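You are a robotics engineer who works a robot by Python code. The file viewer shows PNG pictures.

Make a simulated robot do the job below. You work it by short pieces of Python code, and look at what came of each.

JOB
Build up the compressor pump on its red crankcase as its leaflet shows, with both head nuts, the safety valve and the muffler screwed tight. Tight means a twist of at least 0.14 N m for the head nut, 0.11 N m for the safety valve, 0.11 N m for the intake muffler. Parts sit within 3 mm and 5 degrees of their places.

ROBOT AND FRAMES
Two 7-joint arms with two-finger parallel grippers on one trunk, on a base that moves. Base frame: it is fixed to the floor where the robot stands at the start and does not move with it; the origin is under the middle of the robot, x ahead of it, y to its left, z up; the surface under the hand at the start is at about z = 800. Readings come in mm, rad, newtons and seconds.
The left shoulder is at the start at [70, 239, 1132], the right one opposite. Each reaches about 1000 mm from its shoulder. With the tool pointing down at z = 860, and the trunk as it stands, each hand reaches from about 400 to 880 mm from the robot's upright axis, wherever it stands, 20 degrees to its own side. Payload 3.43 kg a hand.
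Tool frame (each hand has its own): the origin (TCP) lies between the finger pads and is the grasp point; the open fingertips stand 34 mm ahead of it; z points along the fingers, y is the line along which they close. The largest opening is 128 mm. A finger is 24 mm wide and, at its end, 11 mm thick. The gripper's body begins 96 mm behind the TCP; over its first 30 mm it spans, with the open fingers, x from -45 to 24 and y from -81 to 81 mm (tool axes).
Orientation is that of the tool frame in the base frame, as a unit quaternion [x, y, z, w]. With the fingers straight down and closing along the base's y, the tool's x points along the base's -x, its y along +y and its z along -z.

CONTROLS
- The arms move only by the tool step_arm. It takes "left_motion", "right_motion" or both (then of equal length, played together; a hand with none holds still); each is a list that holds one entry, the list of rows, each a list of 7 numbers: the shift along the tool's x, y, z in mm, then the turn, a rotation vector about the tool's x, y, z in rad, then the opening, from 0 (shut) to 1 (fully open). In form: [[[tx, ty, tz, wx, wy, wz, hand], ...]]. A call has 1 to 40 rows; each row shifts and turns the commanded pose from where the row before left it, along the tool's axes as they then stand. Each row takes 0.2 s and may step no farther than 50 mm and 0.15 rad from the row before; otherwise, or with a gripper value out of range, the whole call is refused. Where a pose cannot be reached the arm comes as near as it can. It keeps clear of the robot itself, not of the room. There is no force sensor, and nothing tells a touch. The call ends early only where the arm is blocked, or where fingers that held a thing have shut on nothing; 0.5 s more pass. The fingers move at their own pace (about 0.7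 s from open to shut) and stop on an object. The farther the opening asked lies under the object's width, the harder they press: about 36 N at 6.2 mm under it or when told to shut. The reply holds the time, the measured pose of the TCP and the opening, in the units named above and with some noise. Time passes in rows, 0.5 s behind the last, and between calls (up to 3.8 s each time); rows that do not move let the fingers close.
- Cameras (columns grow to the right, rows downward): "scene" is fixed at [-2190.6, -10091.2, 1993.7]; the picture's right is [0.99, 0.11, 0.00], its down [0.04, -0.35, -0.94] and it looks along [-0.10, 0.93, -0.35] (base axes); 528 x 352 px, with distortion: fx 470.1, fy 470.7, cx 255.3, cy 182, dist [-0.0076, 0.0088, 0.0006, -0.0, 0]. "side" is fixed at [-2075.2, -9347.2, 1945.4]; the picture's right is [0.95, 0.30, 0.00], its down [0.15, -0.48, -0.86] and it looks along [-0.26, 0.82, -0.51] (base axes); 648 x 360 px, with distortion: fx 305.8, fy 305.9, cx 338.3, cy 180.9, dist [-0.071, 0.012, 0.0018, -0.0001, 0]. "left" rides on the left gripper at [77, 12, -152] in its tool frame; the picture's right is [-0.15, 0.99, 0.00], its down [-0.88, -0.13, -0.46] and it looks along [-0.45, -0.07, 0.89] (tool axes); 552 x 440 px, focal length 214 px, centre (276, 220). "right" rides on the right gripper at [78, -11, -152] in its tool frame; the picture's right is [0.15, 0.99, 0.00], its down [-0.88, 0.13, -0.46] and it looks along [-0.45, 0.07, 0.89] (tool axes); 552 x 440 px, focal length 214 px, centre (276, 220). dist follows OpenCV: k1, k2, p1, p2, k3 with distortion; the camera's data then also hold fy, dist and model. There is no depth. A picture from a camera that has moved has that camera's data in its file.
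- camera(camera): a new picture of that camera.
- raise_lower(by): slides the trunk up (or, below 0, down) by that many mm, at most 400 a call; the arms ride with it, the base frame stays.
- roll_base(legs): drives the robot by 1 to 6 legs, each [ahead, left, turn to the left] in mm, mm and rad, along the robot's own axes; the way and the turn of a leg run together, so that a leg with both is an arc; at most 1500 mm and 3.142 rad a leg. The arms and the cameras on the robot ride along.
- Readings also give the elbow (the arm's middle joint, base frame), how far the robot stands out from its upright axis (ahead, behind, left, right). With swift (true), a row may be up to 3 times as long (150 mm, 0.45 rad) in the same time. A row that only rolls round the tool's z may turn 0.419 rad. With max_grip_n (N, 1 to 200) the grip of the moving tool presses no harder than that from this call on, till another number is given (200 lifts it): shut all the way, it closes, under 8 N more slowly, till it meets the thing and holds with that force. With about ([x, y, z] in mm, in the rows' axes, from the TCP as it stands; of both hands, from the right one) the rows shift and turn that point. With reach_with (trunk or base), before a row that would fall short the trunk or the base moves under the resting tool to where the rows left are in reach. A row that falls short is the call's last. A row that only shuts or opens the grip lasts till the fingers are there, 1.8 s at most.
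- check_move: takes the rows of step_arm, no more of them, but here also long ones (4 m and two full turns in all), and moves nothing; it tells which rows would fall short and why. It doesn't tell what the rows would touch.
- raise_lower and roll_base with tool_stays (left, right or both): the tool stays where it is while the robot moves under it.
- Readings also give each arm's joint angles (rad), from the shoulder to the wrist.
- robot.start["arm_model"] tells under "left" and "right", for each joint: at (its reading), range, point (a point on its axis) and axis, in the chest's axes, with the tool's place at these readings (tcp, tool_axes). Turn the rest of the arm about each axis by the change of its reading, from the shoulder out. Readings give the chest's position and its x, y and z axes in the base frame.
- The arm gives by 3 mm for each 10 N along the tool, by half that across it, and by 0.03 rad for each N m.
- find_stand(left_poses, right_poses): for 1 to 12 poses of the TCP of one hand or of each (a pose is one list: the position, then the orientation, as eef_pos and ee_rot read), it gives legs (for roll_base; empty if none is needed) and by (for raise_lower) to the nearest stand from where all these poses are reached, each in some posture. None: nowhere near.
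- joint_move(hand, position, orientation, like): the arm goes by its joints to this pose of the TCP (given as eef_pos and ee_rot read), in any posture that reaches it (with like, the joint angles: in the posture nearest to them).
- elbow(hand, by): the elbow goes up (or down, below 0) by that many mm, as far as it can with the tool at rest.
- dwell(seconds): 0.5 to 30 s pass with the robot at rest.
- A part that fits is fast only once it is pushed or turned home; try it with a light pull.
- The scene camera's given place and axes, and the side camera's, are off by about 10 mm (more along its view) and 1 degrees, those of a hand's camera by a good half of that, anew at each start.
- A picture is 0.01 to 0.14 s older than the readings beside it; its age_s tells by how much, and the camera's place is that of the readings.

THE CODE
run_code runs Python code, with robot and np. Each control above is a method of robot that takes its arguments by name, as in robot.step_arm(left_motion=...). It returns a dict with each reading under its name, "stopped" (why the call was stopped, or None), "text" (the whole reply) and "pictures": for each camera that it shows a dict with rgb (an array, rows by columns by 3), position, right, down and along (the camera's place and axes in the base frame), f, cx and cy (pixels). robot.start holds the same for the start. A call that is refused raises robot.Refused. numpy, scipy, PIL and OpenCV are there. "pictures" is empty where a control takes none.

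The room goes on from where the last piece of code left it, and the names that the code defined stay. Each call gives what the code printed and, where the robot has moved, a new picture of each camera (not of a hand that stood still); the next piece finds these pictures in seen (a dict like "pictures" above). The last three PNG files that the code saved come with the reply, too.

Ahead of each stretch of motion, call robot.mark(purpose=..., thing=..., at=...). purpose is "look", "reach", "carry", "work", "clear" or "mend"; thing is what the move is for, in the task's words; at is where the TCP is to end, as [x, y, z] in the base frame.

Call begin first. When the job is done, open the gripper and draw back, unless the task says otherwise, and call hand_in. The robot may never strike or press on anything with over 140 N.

Request:
begin()

```text
The code runs in /workdir/runs/start0.
time: 0.0
left_eef_pos: [401.3, 385.7, 1205.4]
left_ee_rot: [-0.001, 1.0, 0.0, -0.001]
left_opening: 128.2
left_joint angles: [-0.037, 2.265, 0.461, 2.0, 2.358, -1.583, 0.62]
left_elbow: [111.2, 555.6, 1415.0]
right_eef_pos: [360.9, 32.4, 1191.6]
right_ee_rot: [0.001, 1.0, -0.001, -0.001]
right_opening: 127.9
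right_joint angles: [2.368, 0.234, -1.566, 1.936, -0.778, 1.48, -1.475]
right_elbow: [365.5, -305.7, 1436.3]
trunk travel left (down, up): [-612.0, 328.0]
robot x, y, heading: [0.3, -1.5, -0.004]
stands out: [455.0, 299.0, 650.0, 364.0]
chest position: [3.6, 2.1, 1131.4]
chest axes: [[1.0, 0.0, -0.0027], [0.0, 1.0, -0.0015], [0.0027, 0.0015, 1.0]]
at 0 s; pictures: scene, right, left, side
```

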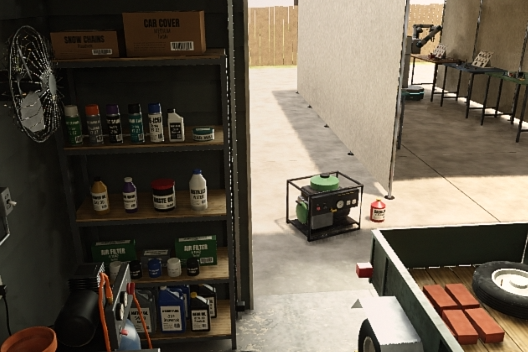

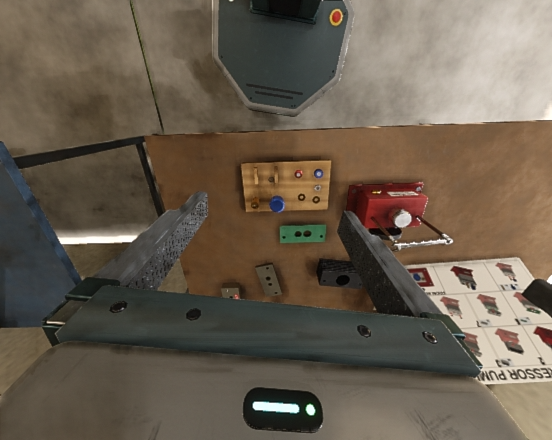

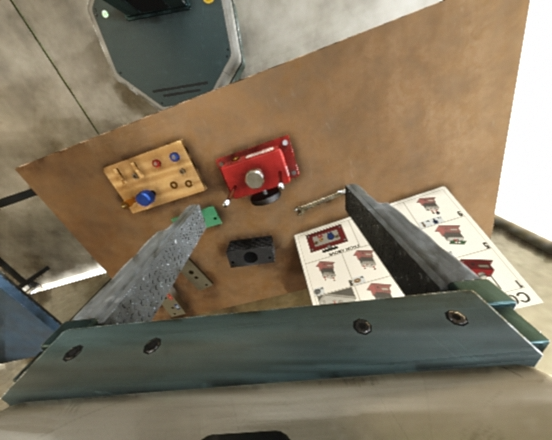

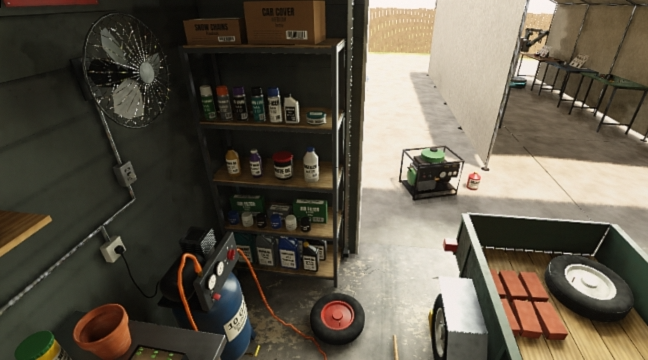

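```python
import cv2, time
from PIL import Image
from scipy.spatial.transform import Rotation as Rot
st=robot.start
print(st.keys())
for k,p in st['pictures'].items():
    print(k,{a:(b if a!='rgb' else b.shape) for a,b in p.items()})
print(st['arm_model'])
def save(img,name,box=None,s=2,rot=0):
    a=img
    if box: a=a[box[1]:box[3],box[0]:box[2]]
    a=cv2.resize(np.ascontiguousarray(a),None,fx=s,fy=s,interpolation=cv2.INTER_CUBIC)
    if rot: a=np.rot90(a,rot)
    Image.fromarray(a).save(name)
save(st['pictures']['right']['rgb'],'a.png',(200,130,552,400),4)
save(st['pictures']['left']['rgb'],'b.png',(90,110,552,340),3)
save(st['pictures']['scene']['rgb'],'c.png',(390,0,528,140),7)
```

```text
dict_keys(['stopped', 'text', 'time', 'left_eef_pos', 'left_ee_rot', 'left_opening', 'left_joint angles', 'left_elbow', 'right_eef_pos', 'right_ee_rot', 'right_opening', 'right_joint angles', 'right_elbow', 'trunk travel left (down, up)', 'robot x, y, heading', 'stands out', 'chest position', 'chest axes', 'pictures', 'arm_model'])
scene {'position': array([ -2190.6, -10091.2,   1993.7]), 'right': array([0.9939, 0.1105, 0.    ]), 'down': array([ 0.0386, -0.347 , -0.9371]), 'along': array([-0.1036,  0.9313, -0.3491]), 'f': 470.1, 'cx': 255.3, 'cy': 182.0, 'fy': 470.7, 'dist': array([-0.0076,  0.0088,  0.0006, -0.    ,  0.    ]), 'model': 'radial', 'age_s': 0.09, 'rgb': (352, 528, 3)}
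right {'position': array([ 283. ,   23. , 1344.3]), 'right': array([-0.1458,  0.9893, -0.0015]), 'down': array([0.8816, 0.1306, 0.4535]), 'along': array([ 0.4488,  0.0648, -0.8912]), 'f': 214.1, 'cx': 276.0, 'cy': 220.0, 'age_s': 0.031, 'rgb': (440, 552, 3)}
left {'position': array([ 323.8,  396.1, 1359.5]), 'right': array([ 1.445e-01,  9.895e-01, -7.000e-04]), 'down': array([ 0.8801, -0.1282,  0.4571]), 'along': array([ 0.4523, -0.0667, -0.8894]), 'f': 214.1, 'cx': 276.0, 'cy': 220.0, 'age_s': 0.045, 'rgb': (440, 552, 3)}
side {'position': array([-2075.2, -9347.2,  1945.4]), 'right': array([0.955 , 0.2966, 0.    ]), 'down': array([ 0.1504, -0.4844, -0.8618]), 'along': array([-0.2556,  0.8231, -0.5072]), 'f': 305.8, 'cx': 338.3, 'cy': 180.9, 'fy': 305.9, 'dist': array([-0.071 ,  0.012 ,  0.0018, -0.0001,  0.    ]), 'model': 'radial', 'age_s': 0.087, 'rgb': (360, 648, 3)}
{'left': {'at': [-0.03683, 2.26509, 0.46129, 2.00085, 2.35846, -1.58354, 0.61924], 'range': [[-1.15192, 2.96706], [-0.40143, 2.56563], [-2.56563, 2.56563], [0.03491, 2.51327], [-2.86234, 2.86234], [-2.00713, 2.00713], [-3.00197, 3.00197]], 'point': [[67.0, 161.6, 0.8], [67.0, 237.8, 0.9], [69.8, 336.4, 83.2], [105.9, 557.3, 285.5], [206.7, 513.8, 310.4], [393.2, 381.1, 313.9], [393.5, 381.3, 258.9]], 'axis': [[0.0, -1.0, -0.0015], [0.9994, 0.0001, -0.0341], [-0.0218, -0.7675, -0.6406], [0.4214, 0.574, -0.7021], [-0.8149, 0.5794, -0.0155], [-0.5794, -0.8151, -0.0046], [-0.0049, -0.0022, 1.0]], 'slides': [False, False, False, False, False, False, False], 'tcp': [394.3, 381.7, 77.9], 'tool_axes': [[-1.0, -0.0013, -0.0049], [-0.0013, 1.0, 0.0022], [0.0049, 0.0022, -1.0]]}, 'right': {'at': [2.36771, 0.23353, -1.56521, 1.93644, -0.77842, 1.47969, -1.47445], 'range': [[-1.15192, 2.96706], [-0.40143, 2.56563], [-2.56563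, 2.56563], [0.03491, 2.51327], [-2.86234, 2.86234], [-2.00713, 2.00713], [-3.00197, 3.00197]], 'point': [[67.0, -165.0, 0.3], [67.0, -241.1, 0.2], [154.1, -271.0, 89.8], [362.6, -309.0, 304.5], [374.8, -197.9, 318.1], [353.0, 29.0, 297.6], [353.2, 29.1, 242.7]], 'axis': [[0.0, -1.0, -0.0015], [0.717, 0.001, -0.697], [0.6781, -0.2325, 0.6972], [-0.7179, -0.0064, 0.6961], [-0.0955, 0.9914, -0.0893], [-0.9953, -0.0963, -0.0045], [0.0044, 0.0021, -1.0]], 'slides': [False, False, False, False, False, False, False], 'tcp': [354.0, 29.5, 61.7], 'tool_axes': [[-1.0, 0.0, -0.0044], [0.0, 1.0, 0.0021], [0.0044, 0.0021, -1.0]]}}
at 0 s; pictures: a.png, b.png, c.png
```

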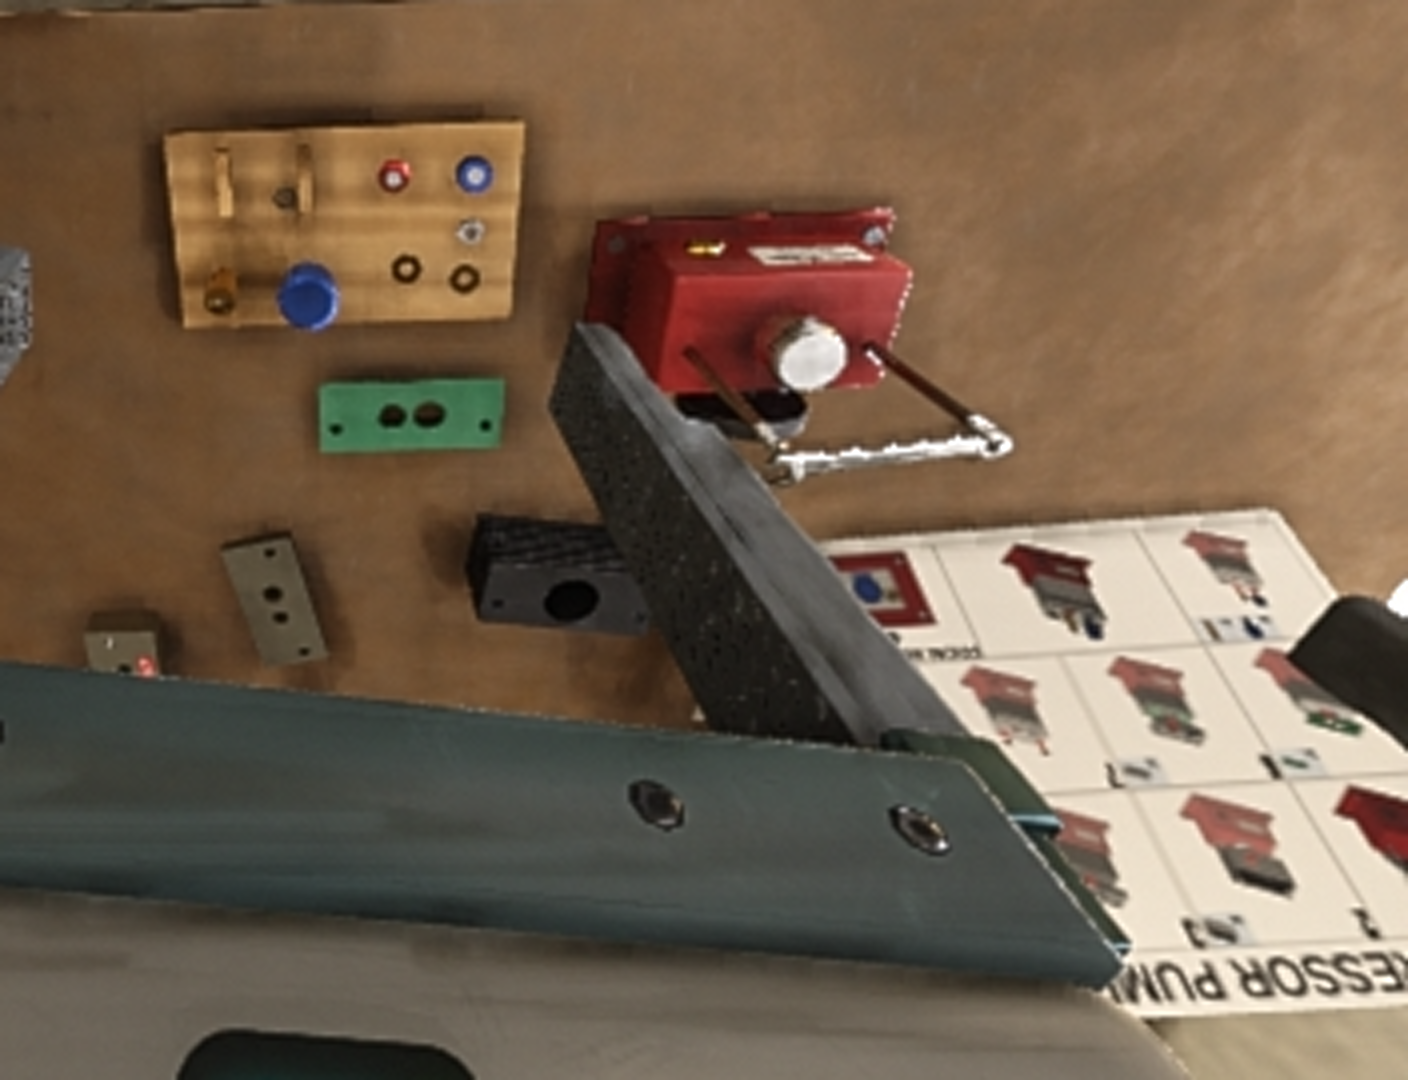

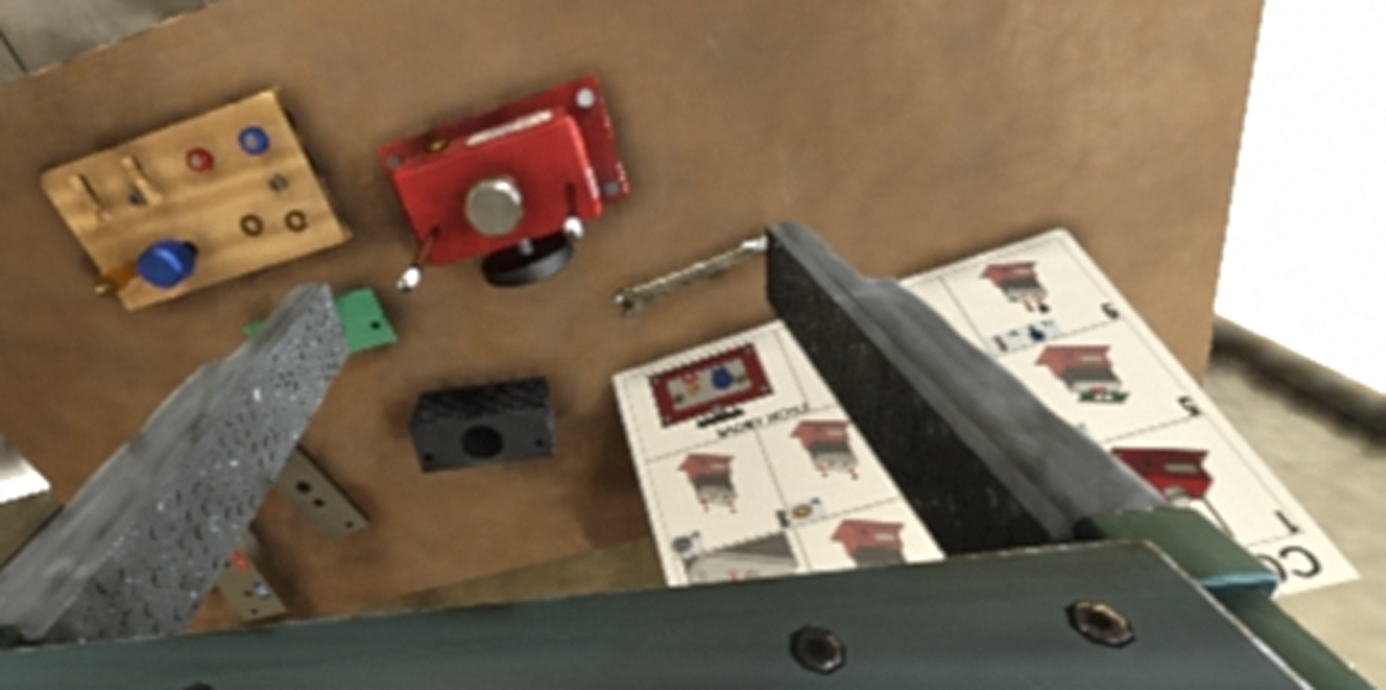

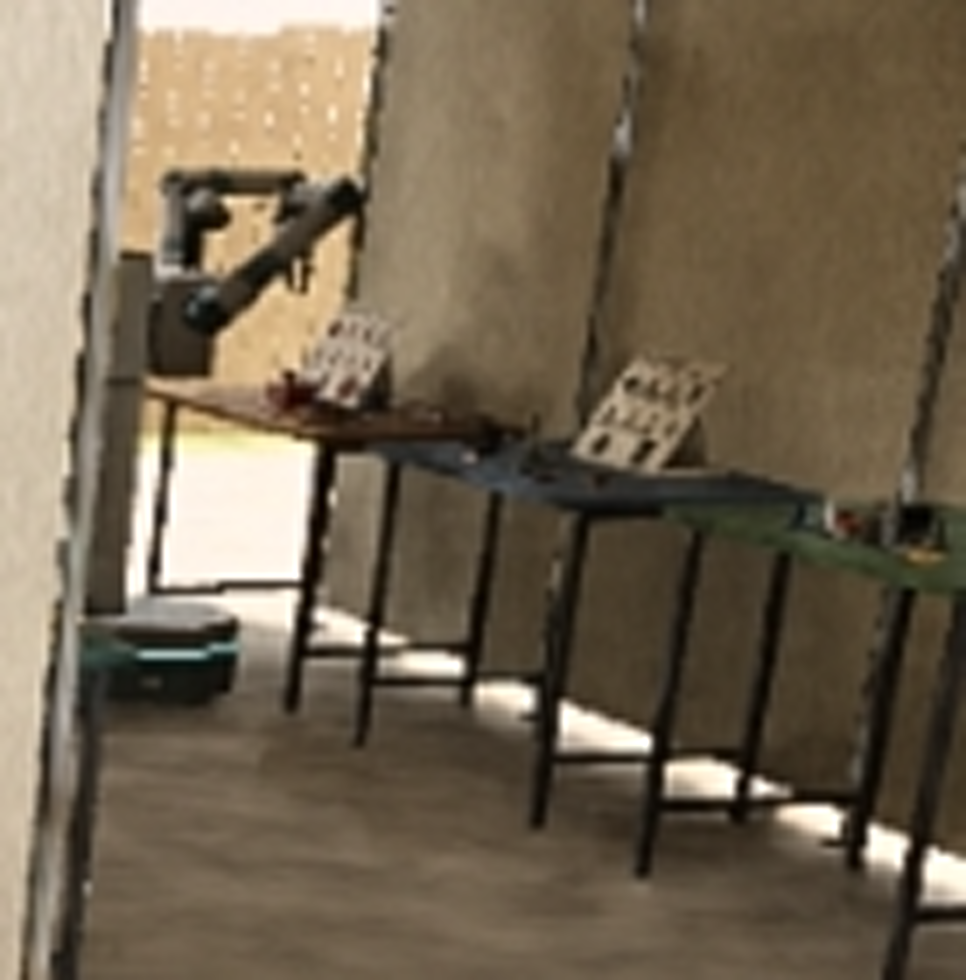

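```python
np.set_printoptions(precision=2,suppress=True,linewidth=160)
def ray(p,u,v):
    d=np.array(p['along'])+np.array(p['right'])*(u-p['cx'])/p['f']+np.array(p['down'])*(v-p['cy'])/p['f']
    return np.array(p['position'],float),d/np.linalg.norm(d)
def onz(p,u,v,z):
    o,d=ray(p,u,v); return o+d*(z-o[2])/d[2]
def proj(p,X):
    X=np.atleast_2d(X)-p['position']; z=X@p['along']
    return np.stack([p['cx']+p['f']*(X@p['right'])/z,p['cy']+p['f']*(X@p['down'])/z],-1)
def tri(obs):
    A=np.zeros((3,3));b=np.zeros(3);rs=[]
    for p,u,v in obs:
        o,d=ray(p,u,v);M=np.eye(3)-np.outer(d,d);A+=M;b+=M@o;rs.append((o,d))
    X=np.linalg.solve(A,b)
    return X,[round(float(np.linalg.norm(np.cross(X-o,d))),1) for o,d in rs]
R0=st['pictures']['right'];L0=st['pictures']['left']
def r_(x,y): return (R0,(x+.5)/4-.5+200,(y+.5)/4-.5+130)
def l_(x,y): return (L0,(x+.5)/3-.5+90,(y+.5)/3-.5+110)
for n,a,b in [('leaf BL',(1275,510),(1063,228)),('piston',(810,354),(494,207)),('studR',(778,450),(405,283)),('studL',(995,440),(574,232)),('tray1',(524,122),(275,90)),('tray2',(165,133),(40,175)),('tray3',(513,316),(352,235)),('muffler',(308,298),(163,264)),('cyl',(572,600),(482,441)),('gask hole',(486,425),(376,325)),('plate hole',(304,652),(349,524)),('head red',(146,665),(239,561)),('leaf5',(1335,720),(1103,396)),('bolt',(876,237),(585,97))]:
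    print(n,*tri([r_(*a),l_(*b)]))
def ortho(p,x0,x1,y0,y1,z,s=3):
    # view as from the robot: up=+x, left=+y
    H=int((x1-x0)*s);W=int((y1-y0)*s)
    xs=x1-(np.arange(H)+.5)/s; ys=y1-(np.arange(W)+.5)/s
    Y,X=np.meshgrid(ys,xs)
    uv=proj(p,np.stack([X.ravel(),Y.ravel(),np.full(X.size,z)],-1)).reshape(H,W,2).astype(np.float32)
    return cv2.remap(p['rgb'],uv[...,0],uv[...,1],cv2.INTER_CUBIC)
print(onz(*l_(613,378),805), onz(*l_(1063,228),805))
Image.fromarray(ortho(R0,300,850,-250,500,800,2)).save('a.png')
Image.fromarray(ortho(L0,300,850,-250,500,800,2)).save('b.png')
```

```text
leaf BL [566.47 810.94 812.56] [1.5, 1.5]
piston [448.68 331.14 916.84] [3.5, 3.5]
studR [466.97 279.17 996.48] [4.6, 4.6]
studL [450.91 386.4  989.57] [3.6, 3.6]
tray1 [359.78 166.12 827.94] [6.9, 6.9]
tray2 [394.42 -41.84 838.26] [7.2, 7.2]
tray3 [482.65 190.99 828.26] [6.6, 6.6]
muffler [469.38  52.97 878.55] [6.1, 6.1]
cyl [675.45 272.07 877.22] [2.8, 2.8]
gask hole [564.93 190.88 835.24] [4.3, 4.3]
plate hole [792.71  96.85 837.58] [3.1, 3.1]
head red [808.98 -25.75 855.35] [1.3, 1.3]
leaf5 [650.33 769.9  943.34] [0.7, 0.7]
bolt [398.8  405.52 824.69] [5.4, 5.4]
[666.37 400.71 805.  ] [568.2 816.5 805. ]
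at 0 s; pictures: a.png, b.png
```

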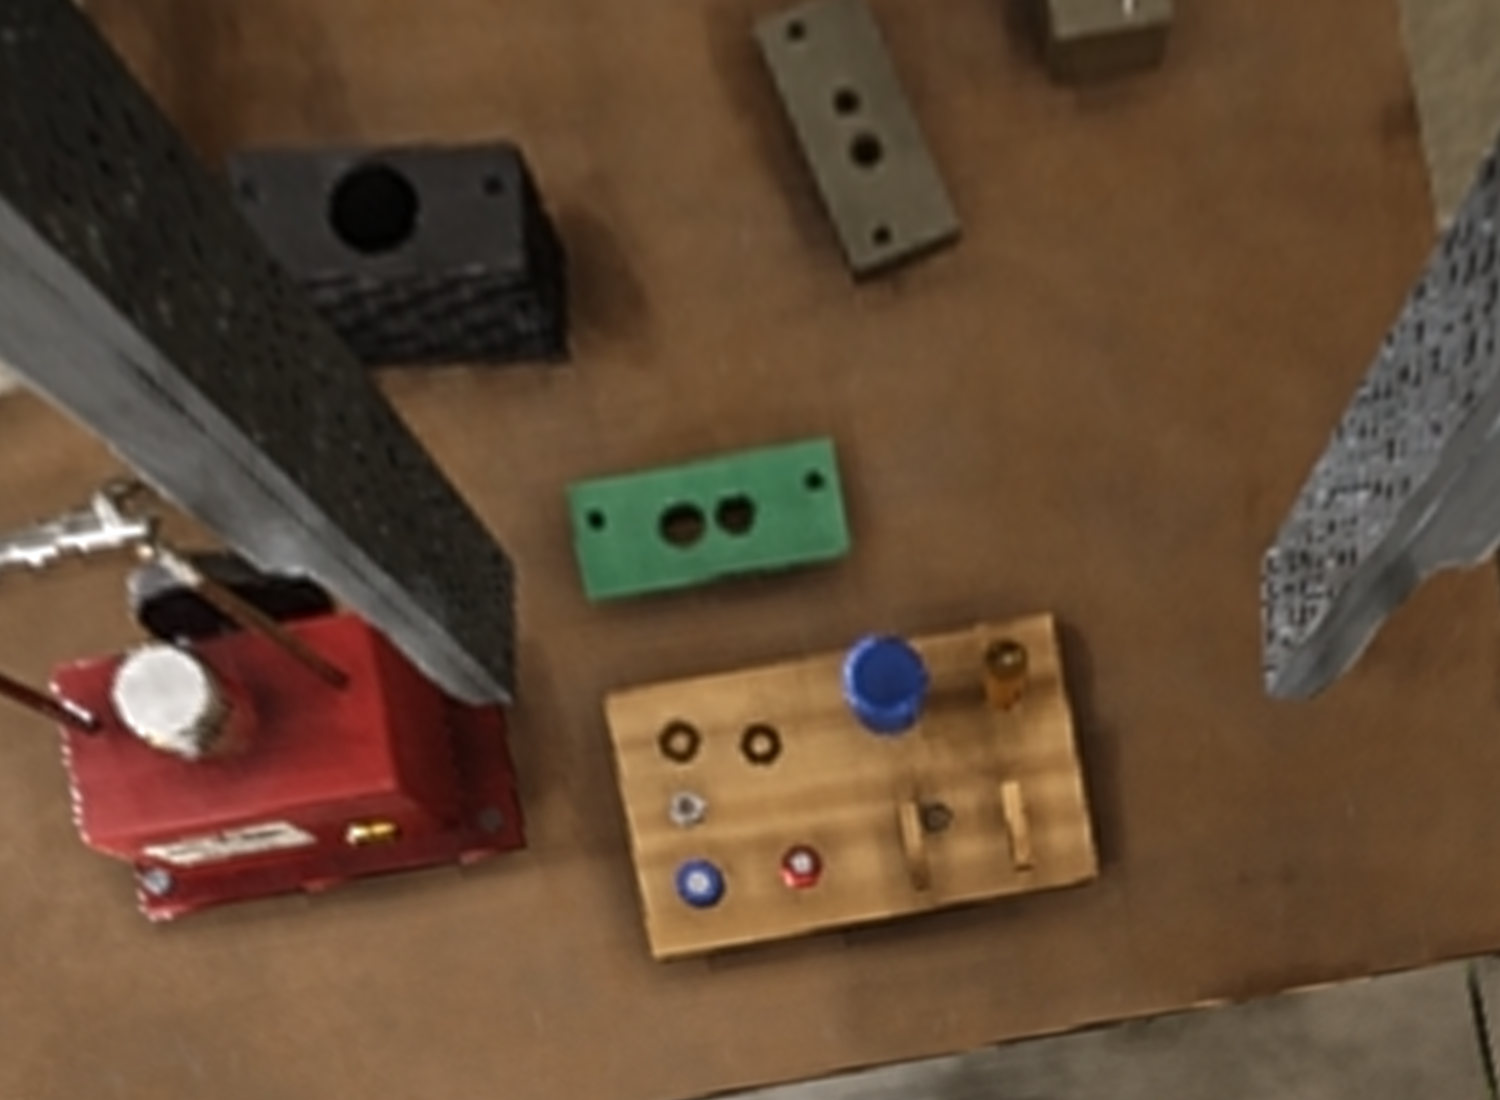

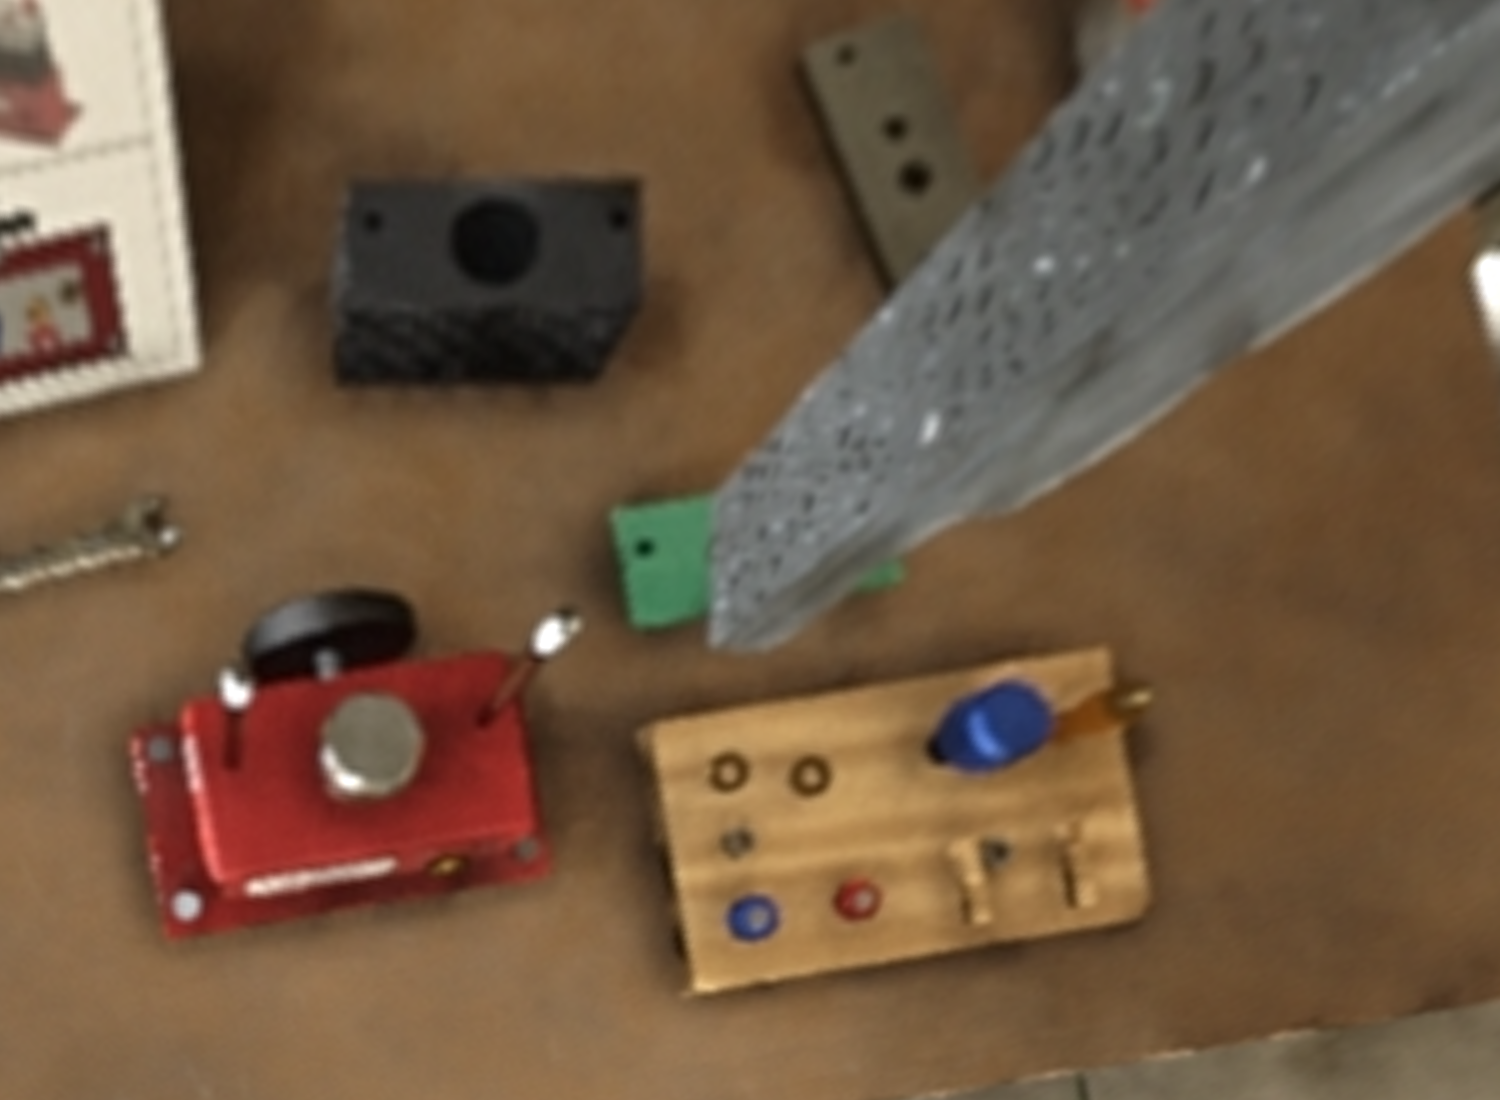

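```python
r=robot.camera(camera='left'); print(r['text']); print(r.keys()); print({a:(b if a!='rgb' else b.shape) for a,b in r['pictures']['left'].items()})
for i in range(4):
    r=robot.camera(camera='left'); print(r.get('time'),r.get('left_eef_pos'),r.get('left_ee_rot'),r['pictures']['left']['position'],list(r['pictures']['left']['along']))
print([a for a in dir(robot) if not a.startswith('_')])
```

```text
taken
dict_keys(['stopped', 'text', 'taken', 'pictures'])
{'position': array([ 323.8,  396.1, 1359.5]), 'right': array([ 0.14,  0.99, -0.  ]), 'down': array([ 0.88, -0.13,  0.46]), 'along': array([ 0.45, -0.07, -0.89]), 'f': 214.1, 'cx': 276.0, 'cy': 220.0, 'age_s': 0.045, 'rgb': (440, 552, 3)}
None None None [ 323.8  396.1 1359.5] [np.float64(0.4523), np.float64(-0.0667), np.float64(-0.8894)]
None None None [ 323.8  396.1 1359.5] [np.float64(0.4523), np.float64(-0.0667), np.float64(-0.8894)]
None None None [ 323.8  396.1 1359.5] [np.float64(0.4523), np.float64(-0.0667), np.float64(-0.8894)]
None None None [ 323.8  396.1 1359.5] [np.float64(0.4523), np.float64(-0.0667), np.float64(-0.8894)]
['Refused', 'start']
at 0 s; pictures: none, as the robot has not moved
```

```python
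a=robot.camera(camera='left')['pictures']['left']['rgb'].astype(float);b=robot.camera(camera='left')['pictures']['left']['rgb'].astype(float)
print('noise',(a-b).std())
S={'r':st}
def pose(h,r=None):
    r=r or S['r']; return np.array(r[h+'_eef_pos'],float),Rot.from_quat(r[h+'_ee_rot'])
CMD={h:pose(h) for h in('left','right')}
GR={'left':1.0,'right':1.0}
DOWN=Rot.from_quat([0,1,0,0])
def ori(yaw=0,pitch=0):
    # yaw deg about base z; pitch deg: fingers lean forward (away from camera side)
    return Rot.from_euler('z',yaw,degrees=True)*Rot.from_euler('y',-pitch,degrees=True)*DOWN
def yawof(R):
    x=-R.apply([1,0,0]); return np.degrees(np.arctan2(x[1],x[0]))
# nominal camera mounts
MOUNT0={}
for h in('left','right'):
    p=st['pictures'][h];P,R=pose(h)
    Rc=Rot.from_matrix(np.stack([p['right'],p['down'],p['along']],1))
    MOUNT0[h]=(R.inv().apply(p['position']-P),R.inv()*Rc)
    print(h,MOUNT0[h][0],np.round(MOUNT0[h][1].as_matrix().T,4).tolist())
def camat(h,P,R,M=None):
    t,Rc=(M or MOUNT0)[h]; m=(R*Rc).as_matrix()
    return dict(position=np.array(P)+R.apply(t),right=m[:,0],down=m[:,1],along=m[:,2],f=214.1,cx=276.,cy=220.)
def rows_to(P0,R0_,g0,P1,R1,g1,step=40,rstep=0.13,n=None,ease=False):
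    P1=np.array(P1,float)
    rv=(R0_.inv()*R1).as_rotvec()
    if n is None: n=max(1,int(np.ceil(np.linalg.norm(P1-P0)/step-1e-6)),int(np.ceil(np.linalg.norm(rv)/rstep-1e-6)))
    rows=[];P,R=P0,R0_
    for i in range(1,n+1):
        s=i/n
        Pn=P0+(P1-P0)*s;Rn=R0_*Rot.from_rotvec(rv*s)
        rows.append([*map(float,R.inv().apply(Pn-P)),*map(float,(R.inv()*Rn).as_rotvec()),float(np.clip(g0+(g1-g0)*s,0,1))]);P,R=Pn,Rn
    return rows
def plan(h,wps,start=None):
    P,R=start or CMD[h];g=GR[h];rows=[]
    for w in wps:
        P1=np.array(w.get('p',P),float);R1=w.get('R',R);g1=w.get('g',g)
        rows+=rows_to(P,R,g1 if w.get('now') else g,P1,R1,g1,w.get('step',40),w.get('rstep',.13),w.get('n'))
        P,R,g=P1,R1,g1
    return rows,(P,R),g
BL=np.array([567,813,808.]);BR=np.array([666,401,808.]);up=np.array([.973*.5,.23*.5,.866])
corn=np.array([BL,BR,BR+up*330,BL+up*330])
Rl=ori(13,50);Pl=np.array([560,600,1020.])
c=camat('left',Pl,Rl);print(c['position'],proj(c,corn))
nrm=np.cross(BR-BL,up);nrm/=np.linalg.norm(nrm);print(nrm,(Pl+Rl.apply([0,0,34])-BL)@nrm)
im=L0['rgb'].copy();cv2.polylines(im,[proj(c,corn).astype(np.int32)],True,(255,0,0));save(im,'a.png')
rows,_,_=plan('left',[dict(p=Pl,R=Rl)]);print(robot.check_move(left_motion=[rows])['text'])
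```

```text
noise 1.1688507096253034
left [  77.79   10.56 -153.94] [[-0.1465, 0.9892, 0.0004], [-0.8789, -0.13, -0.4589], [-0.4539, -0.0676, 0.8885]]
right [  78.19   -9.86 -152.52] [[0.1478, 0.989, -0.0002], [-0.8805, 0.1315, -0.4555], [-0.4505, 0.0675, 0.8902]]
[ 394.    572.51 1059.37] [[429.65  37.42]
 [105.34  98.64]
 [174.46 300.73]
 [417.12 274.46]]
[-0.84 -0.2   0.5 ] 121.49944662897185
every row is in reach
at 0 s; pictures: scene, side, a.png
```

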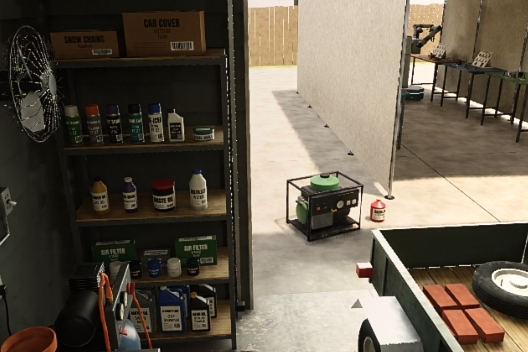

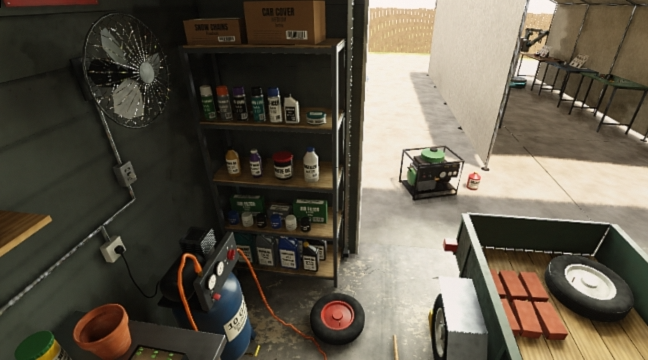

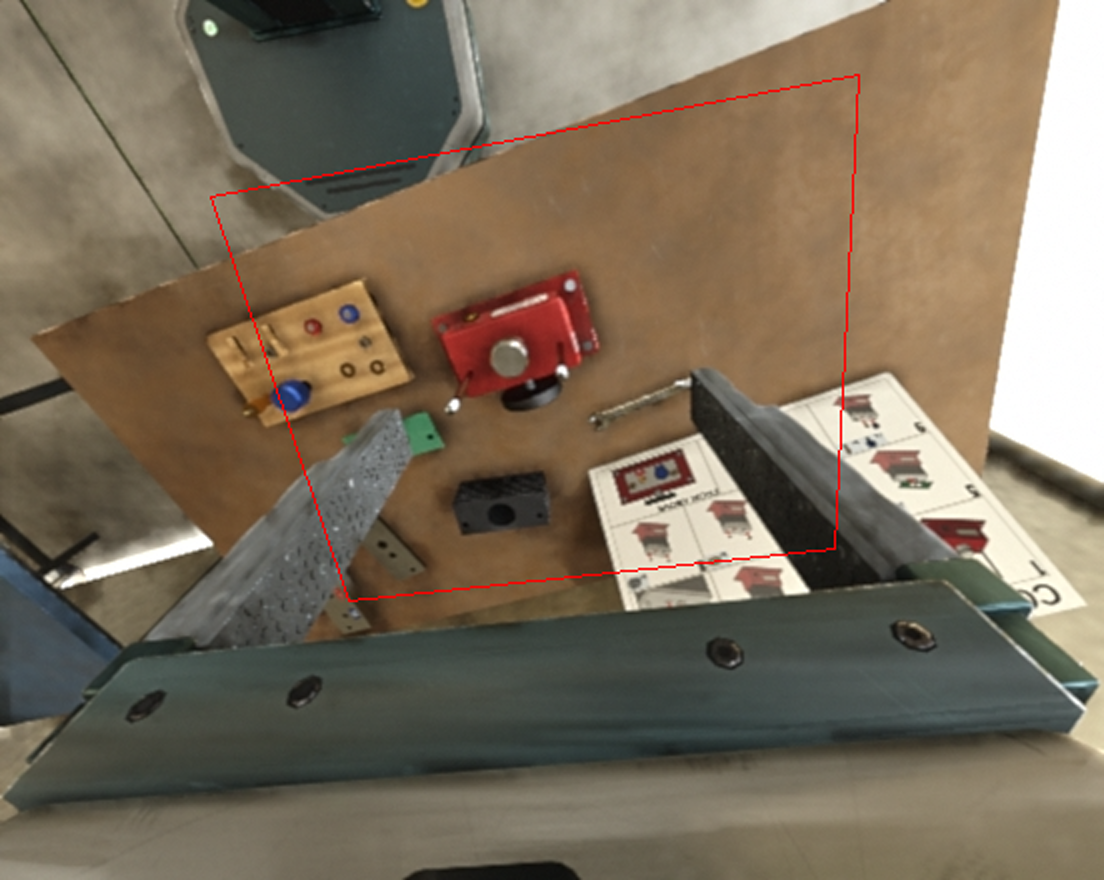

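```python
LOG=[]
def keep(r,tag):
    S['r']=r
    for h in('left','right'):
        if h in r['pictures']:
            LOG.append(dict(h=h,tag=tag,pic=r['pictures'][h],P=np.array(r[h+'_eef_pos']),q=np.array(r[h+'_ee_rot']),op=r[h+'_opening'],cmd=CMD[h]))
keep(st,'start')
def report(h,r=None):
    r=r or S['r'];P,R=pose(h,r)
    print(h,'t',r['time'],'pos',P,'err',P-CMD[h][0],'roterr(deg)',np.degrees((R*CMD[h][1].inv()).as_rotvec()),'open',r[h+'_opening'],'j',np.array(r[h+'_joint angles']),'stop',r['stopped'])
def go(h,wps,tag='',**kw):
    rows,end,g=plan(h,wps)
    for i in range(0,len(rows),40):
        r=robot.step_arm(**{h+'_motion':[rows[i:i+40]]},**kw)
        if r['stopped']: break
    CMD[h]=end;GR[h]=g;keep(r,tag);report(h)
    if r['stopped']: print(r['text'])
    return r
def snap(h,n=6):
    ps=[robot.camera(camera=h)['pictures'][h] for i in range(n)]
    p=dict(ps[-1]);p['rgb']=np.clip(np.mean([q['rgb'].astype(float) for q in ps],0)+.5,0,255).astype(np.uint8);return p
Rl=ori(13,55);Pl=np.array([585,612,1050.])
c=camat('left',Pl,Rl);print(c['position'],proj(c,corn),(Pl+Rl.apply([0,0,34])-BL)@nrm)
robot.mark(purpose='look',thing='leaflet',at=list(Pl))
r=go('left',[dict(p=Pl,R=Rl,step=35,rstep=.1)],'leaf1')
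print(r['text'],r['pictures'].keys())
L1=snap('left');save(L1['rgb'],'a.png',(60,0,500,310),3,2)
```

```text
[ 416.28  583.88 1074.58] [[443.51 -34.28]
 [ 66.7   45.47]
 [163.4  274.84]
 [413.79 245.39]] 112.62987807728383
left t 2.8 pos [ 584.4  610.5 1052. ] err [-0.6 -1.5  2. ] roterr(deg) [-0.   -0.04 -0.05] open 128.2 j [ 0.51  1.73 -0.47  2.04  1.   -0.82  0.92] stop None
time: 2.8
left_eef_pos: [584.4, 610.5, 1052.0]
left_ee_rot: [-0.1, 0.881, 0.052, 0.459]
left_opening: 128.2
left_joint angles: [0.513, 1.728, -0.475, 2.042, 1.005, -0.822, 0.915]
left_elbow: [71.4, 664.6, 1191.8]
right_eef_pos: [361.1, 32.2, 1191.9]
right_ee_rot: [0.001, 1.0, -0.001, -0.001]
right_opening: 127.9
right_joint angles: [2.367, 0.236, -1.566, 1.937, -0.778, 1.48, -1.475]
right_elbow: [367.0, -307.6, 1437.0]
left joints allow a turn about the tool's z of: [6.283, -2.094]
trunk travel left (down, up): [-612.0, 328.0]
robot x, y, heading: [0.3, -1.5, -0.004]
stands out: [634.0, 299.0, 742.0, 364.0]
chest position: [2.2, 2.5, 1131.8]
chest axes: [[1.0, 0.0, -0.0025], [0.0, 1.0, -0.0019], [0.0025, 0.0019, 1.0]] dict_keys([])
at 3 s; pictures: scene, left, side, a.png
```

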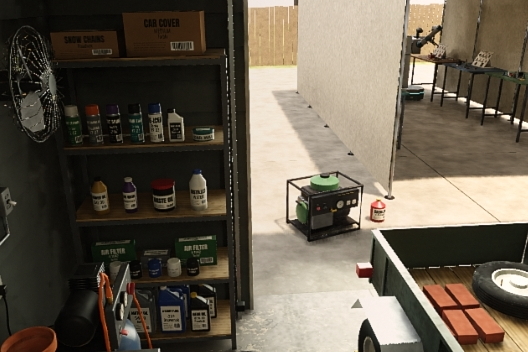

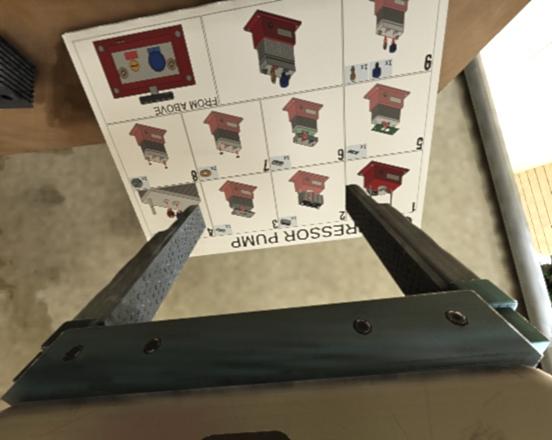

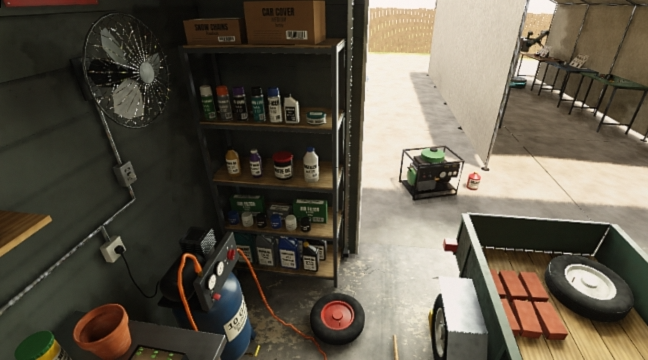

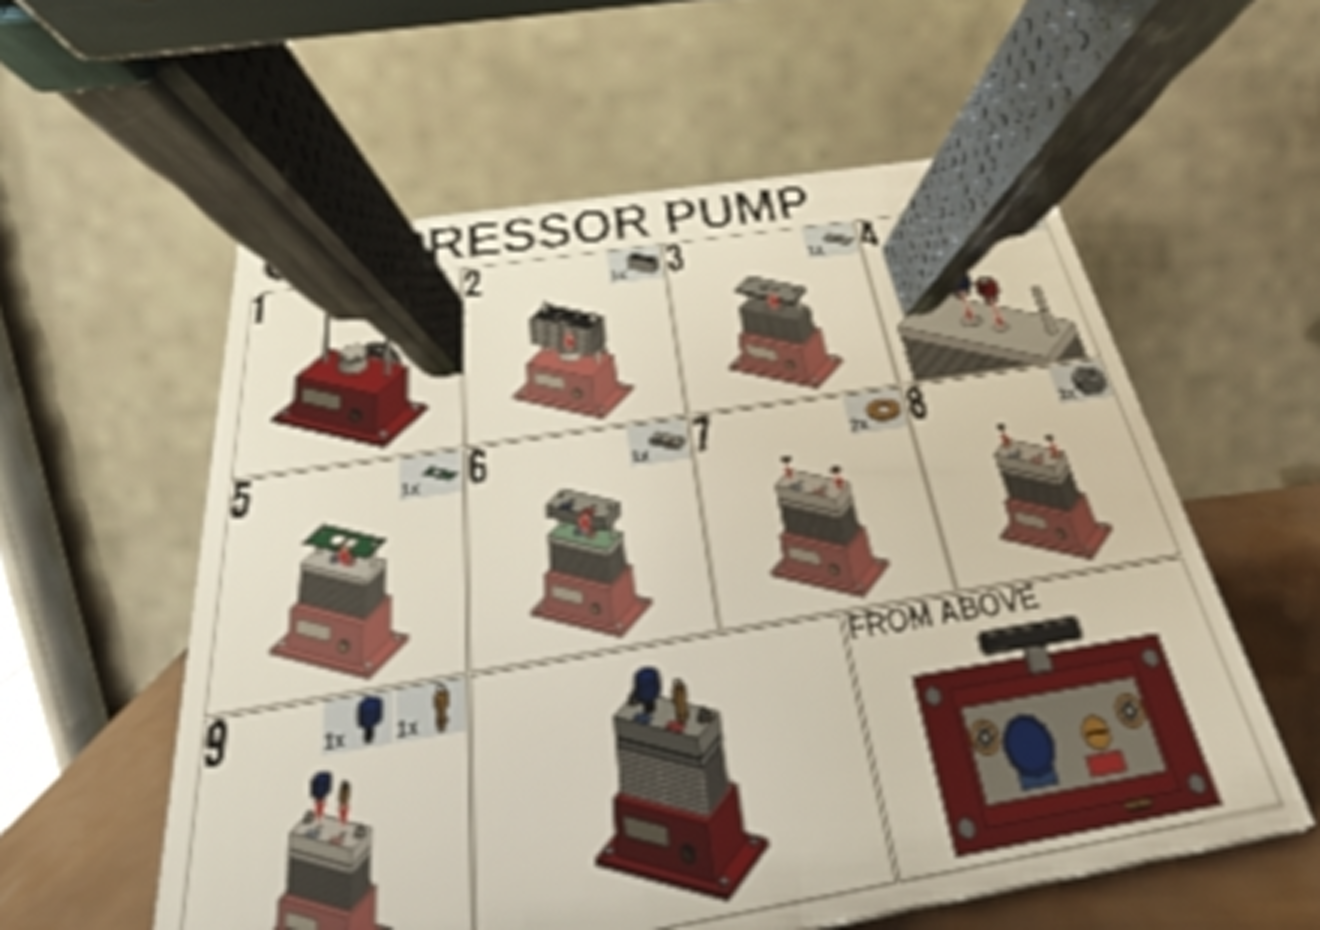

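```python
def addpic(h,p,tag):
    r=S['r'];LOG.append(dict(h=h,tag=tag,pic=p,P=np.array(r[h+'_eef_pos']),q=np.array(r[h+'_ee_rot']),op=r[h+'_opening'],cmd=CMD[h]))
    P,R=pose(h);print(tag,'mount',R.inv().apply(p['position']-P))
addpic('left',L1,'L1')
def look(h,tag,n=6):
    p=snap(h,n);addpic(h,p,tag);return p
def onplane(p,u,v,P0,n):
    o,d=ray(p,u,v);return o+d*((P0-o)@n)/(d@n)
print(tri([(L1,62.5,34.5),l_(613,378)]), tri([(L1,384,129),l_(1103,396)]),tri([(L1,413,207),l_(1287,521)]))
for X in [tri([(L1,62.5,34.5),l_(613,378)])[0], tri([(L1,384,129),l_(1103,396)])[0],tri([(L1,413,207),l_(1287,521)])[0]]: print((X-BL)@nrm)
p4=onplane(L1,172,205,BL,nrm);print(p4)
Rl=ori(13,52)
cpos=p4-Rl.apply([0,0,1])*225+np.array([-.23,.973,0])*25
Pl=cpos-Rl.apply(MOUNT0['left'][0]);c=camat('left',Pl,Rl)
print(Pl,proj(c,p4),proj(c,corn),(Pl+Rl.apply([0,0,34])-BL)@nrm)
```

```text
L1 mount [  77.29   11.02 -152.08]
(array([664.73, 399.43, 800.12]), [4.2, 4.2]) (array([660.96, 782.66, 930.74]), [1.0, 1.0]) (array([ 699.96,  834.93, 1035.03]), [1.6, 1.6])
-2.551432926571152
-11.620910419765357
-2.8979128827385003
[753.85 480.36 988.1 ]
[ 742.58  492.57 1093.14] [[249.87 113.89]] [[ 896.18 -471.46]
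 [ 103.23 -223.58]
 [ 221.16  238.71]
 [ 632.89  185.64]] 25.865180266340648
at 3 s; pictures: none, as the robot has not moved
```

```python
cpos=p4-Rl.apply([0,0,1])*245+np.array([-.23,.973,0])*35
Pl=cpos-Rl.apply(MOUNT0['left'][0])
robot.mark(purpose='look',thing='leaflet',at=list(Pl))
r=go('left',[dict(p=Pl,R=Rl,step=35,rstep=.1)])
L2=look('left','L2',10);save(L2['rgb'],'a.png',(130,0,500,220),4,2)
save(L2['rgb'],'b.png',(190,60,320,180),9,2)
```

```text
left t 5.4 pos [ 723.2  497.3 1107.7] err [-1.73 -1.46  2.25] roterr(deg) [-0.09 -0.32  0.1 ] open 128.2 j [ 1.1   0.98 -0.51  1.81  0.78 -1.57  0.64] stop None
L2 mount [  76.42   10.8  -151.85]
at 5 s; pictures: scene, left, side, a.png, b.png
```

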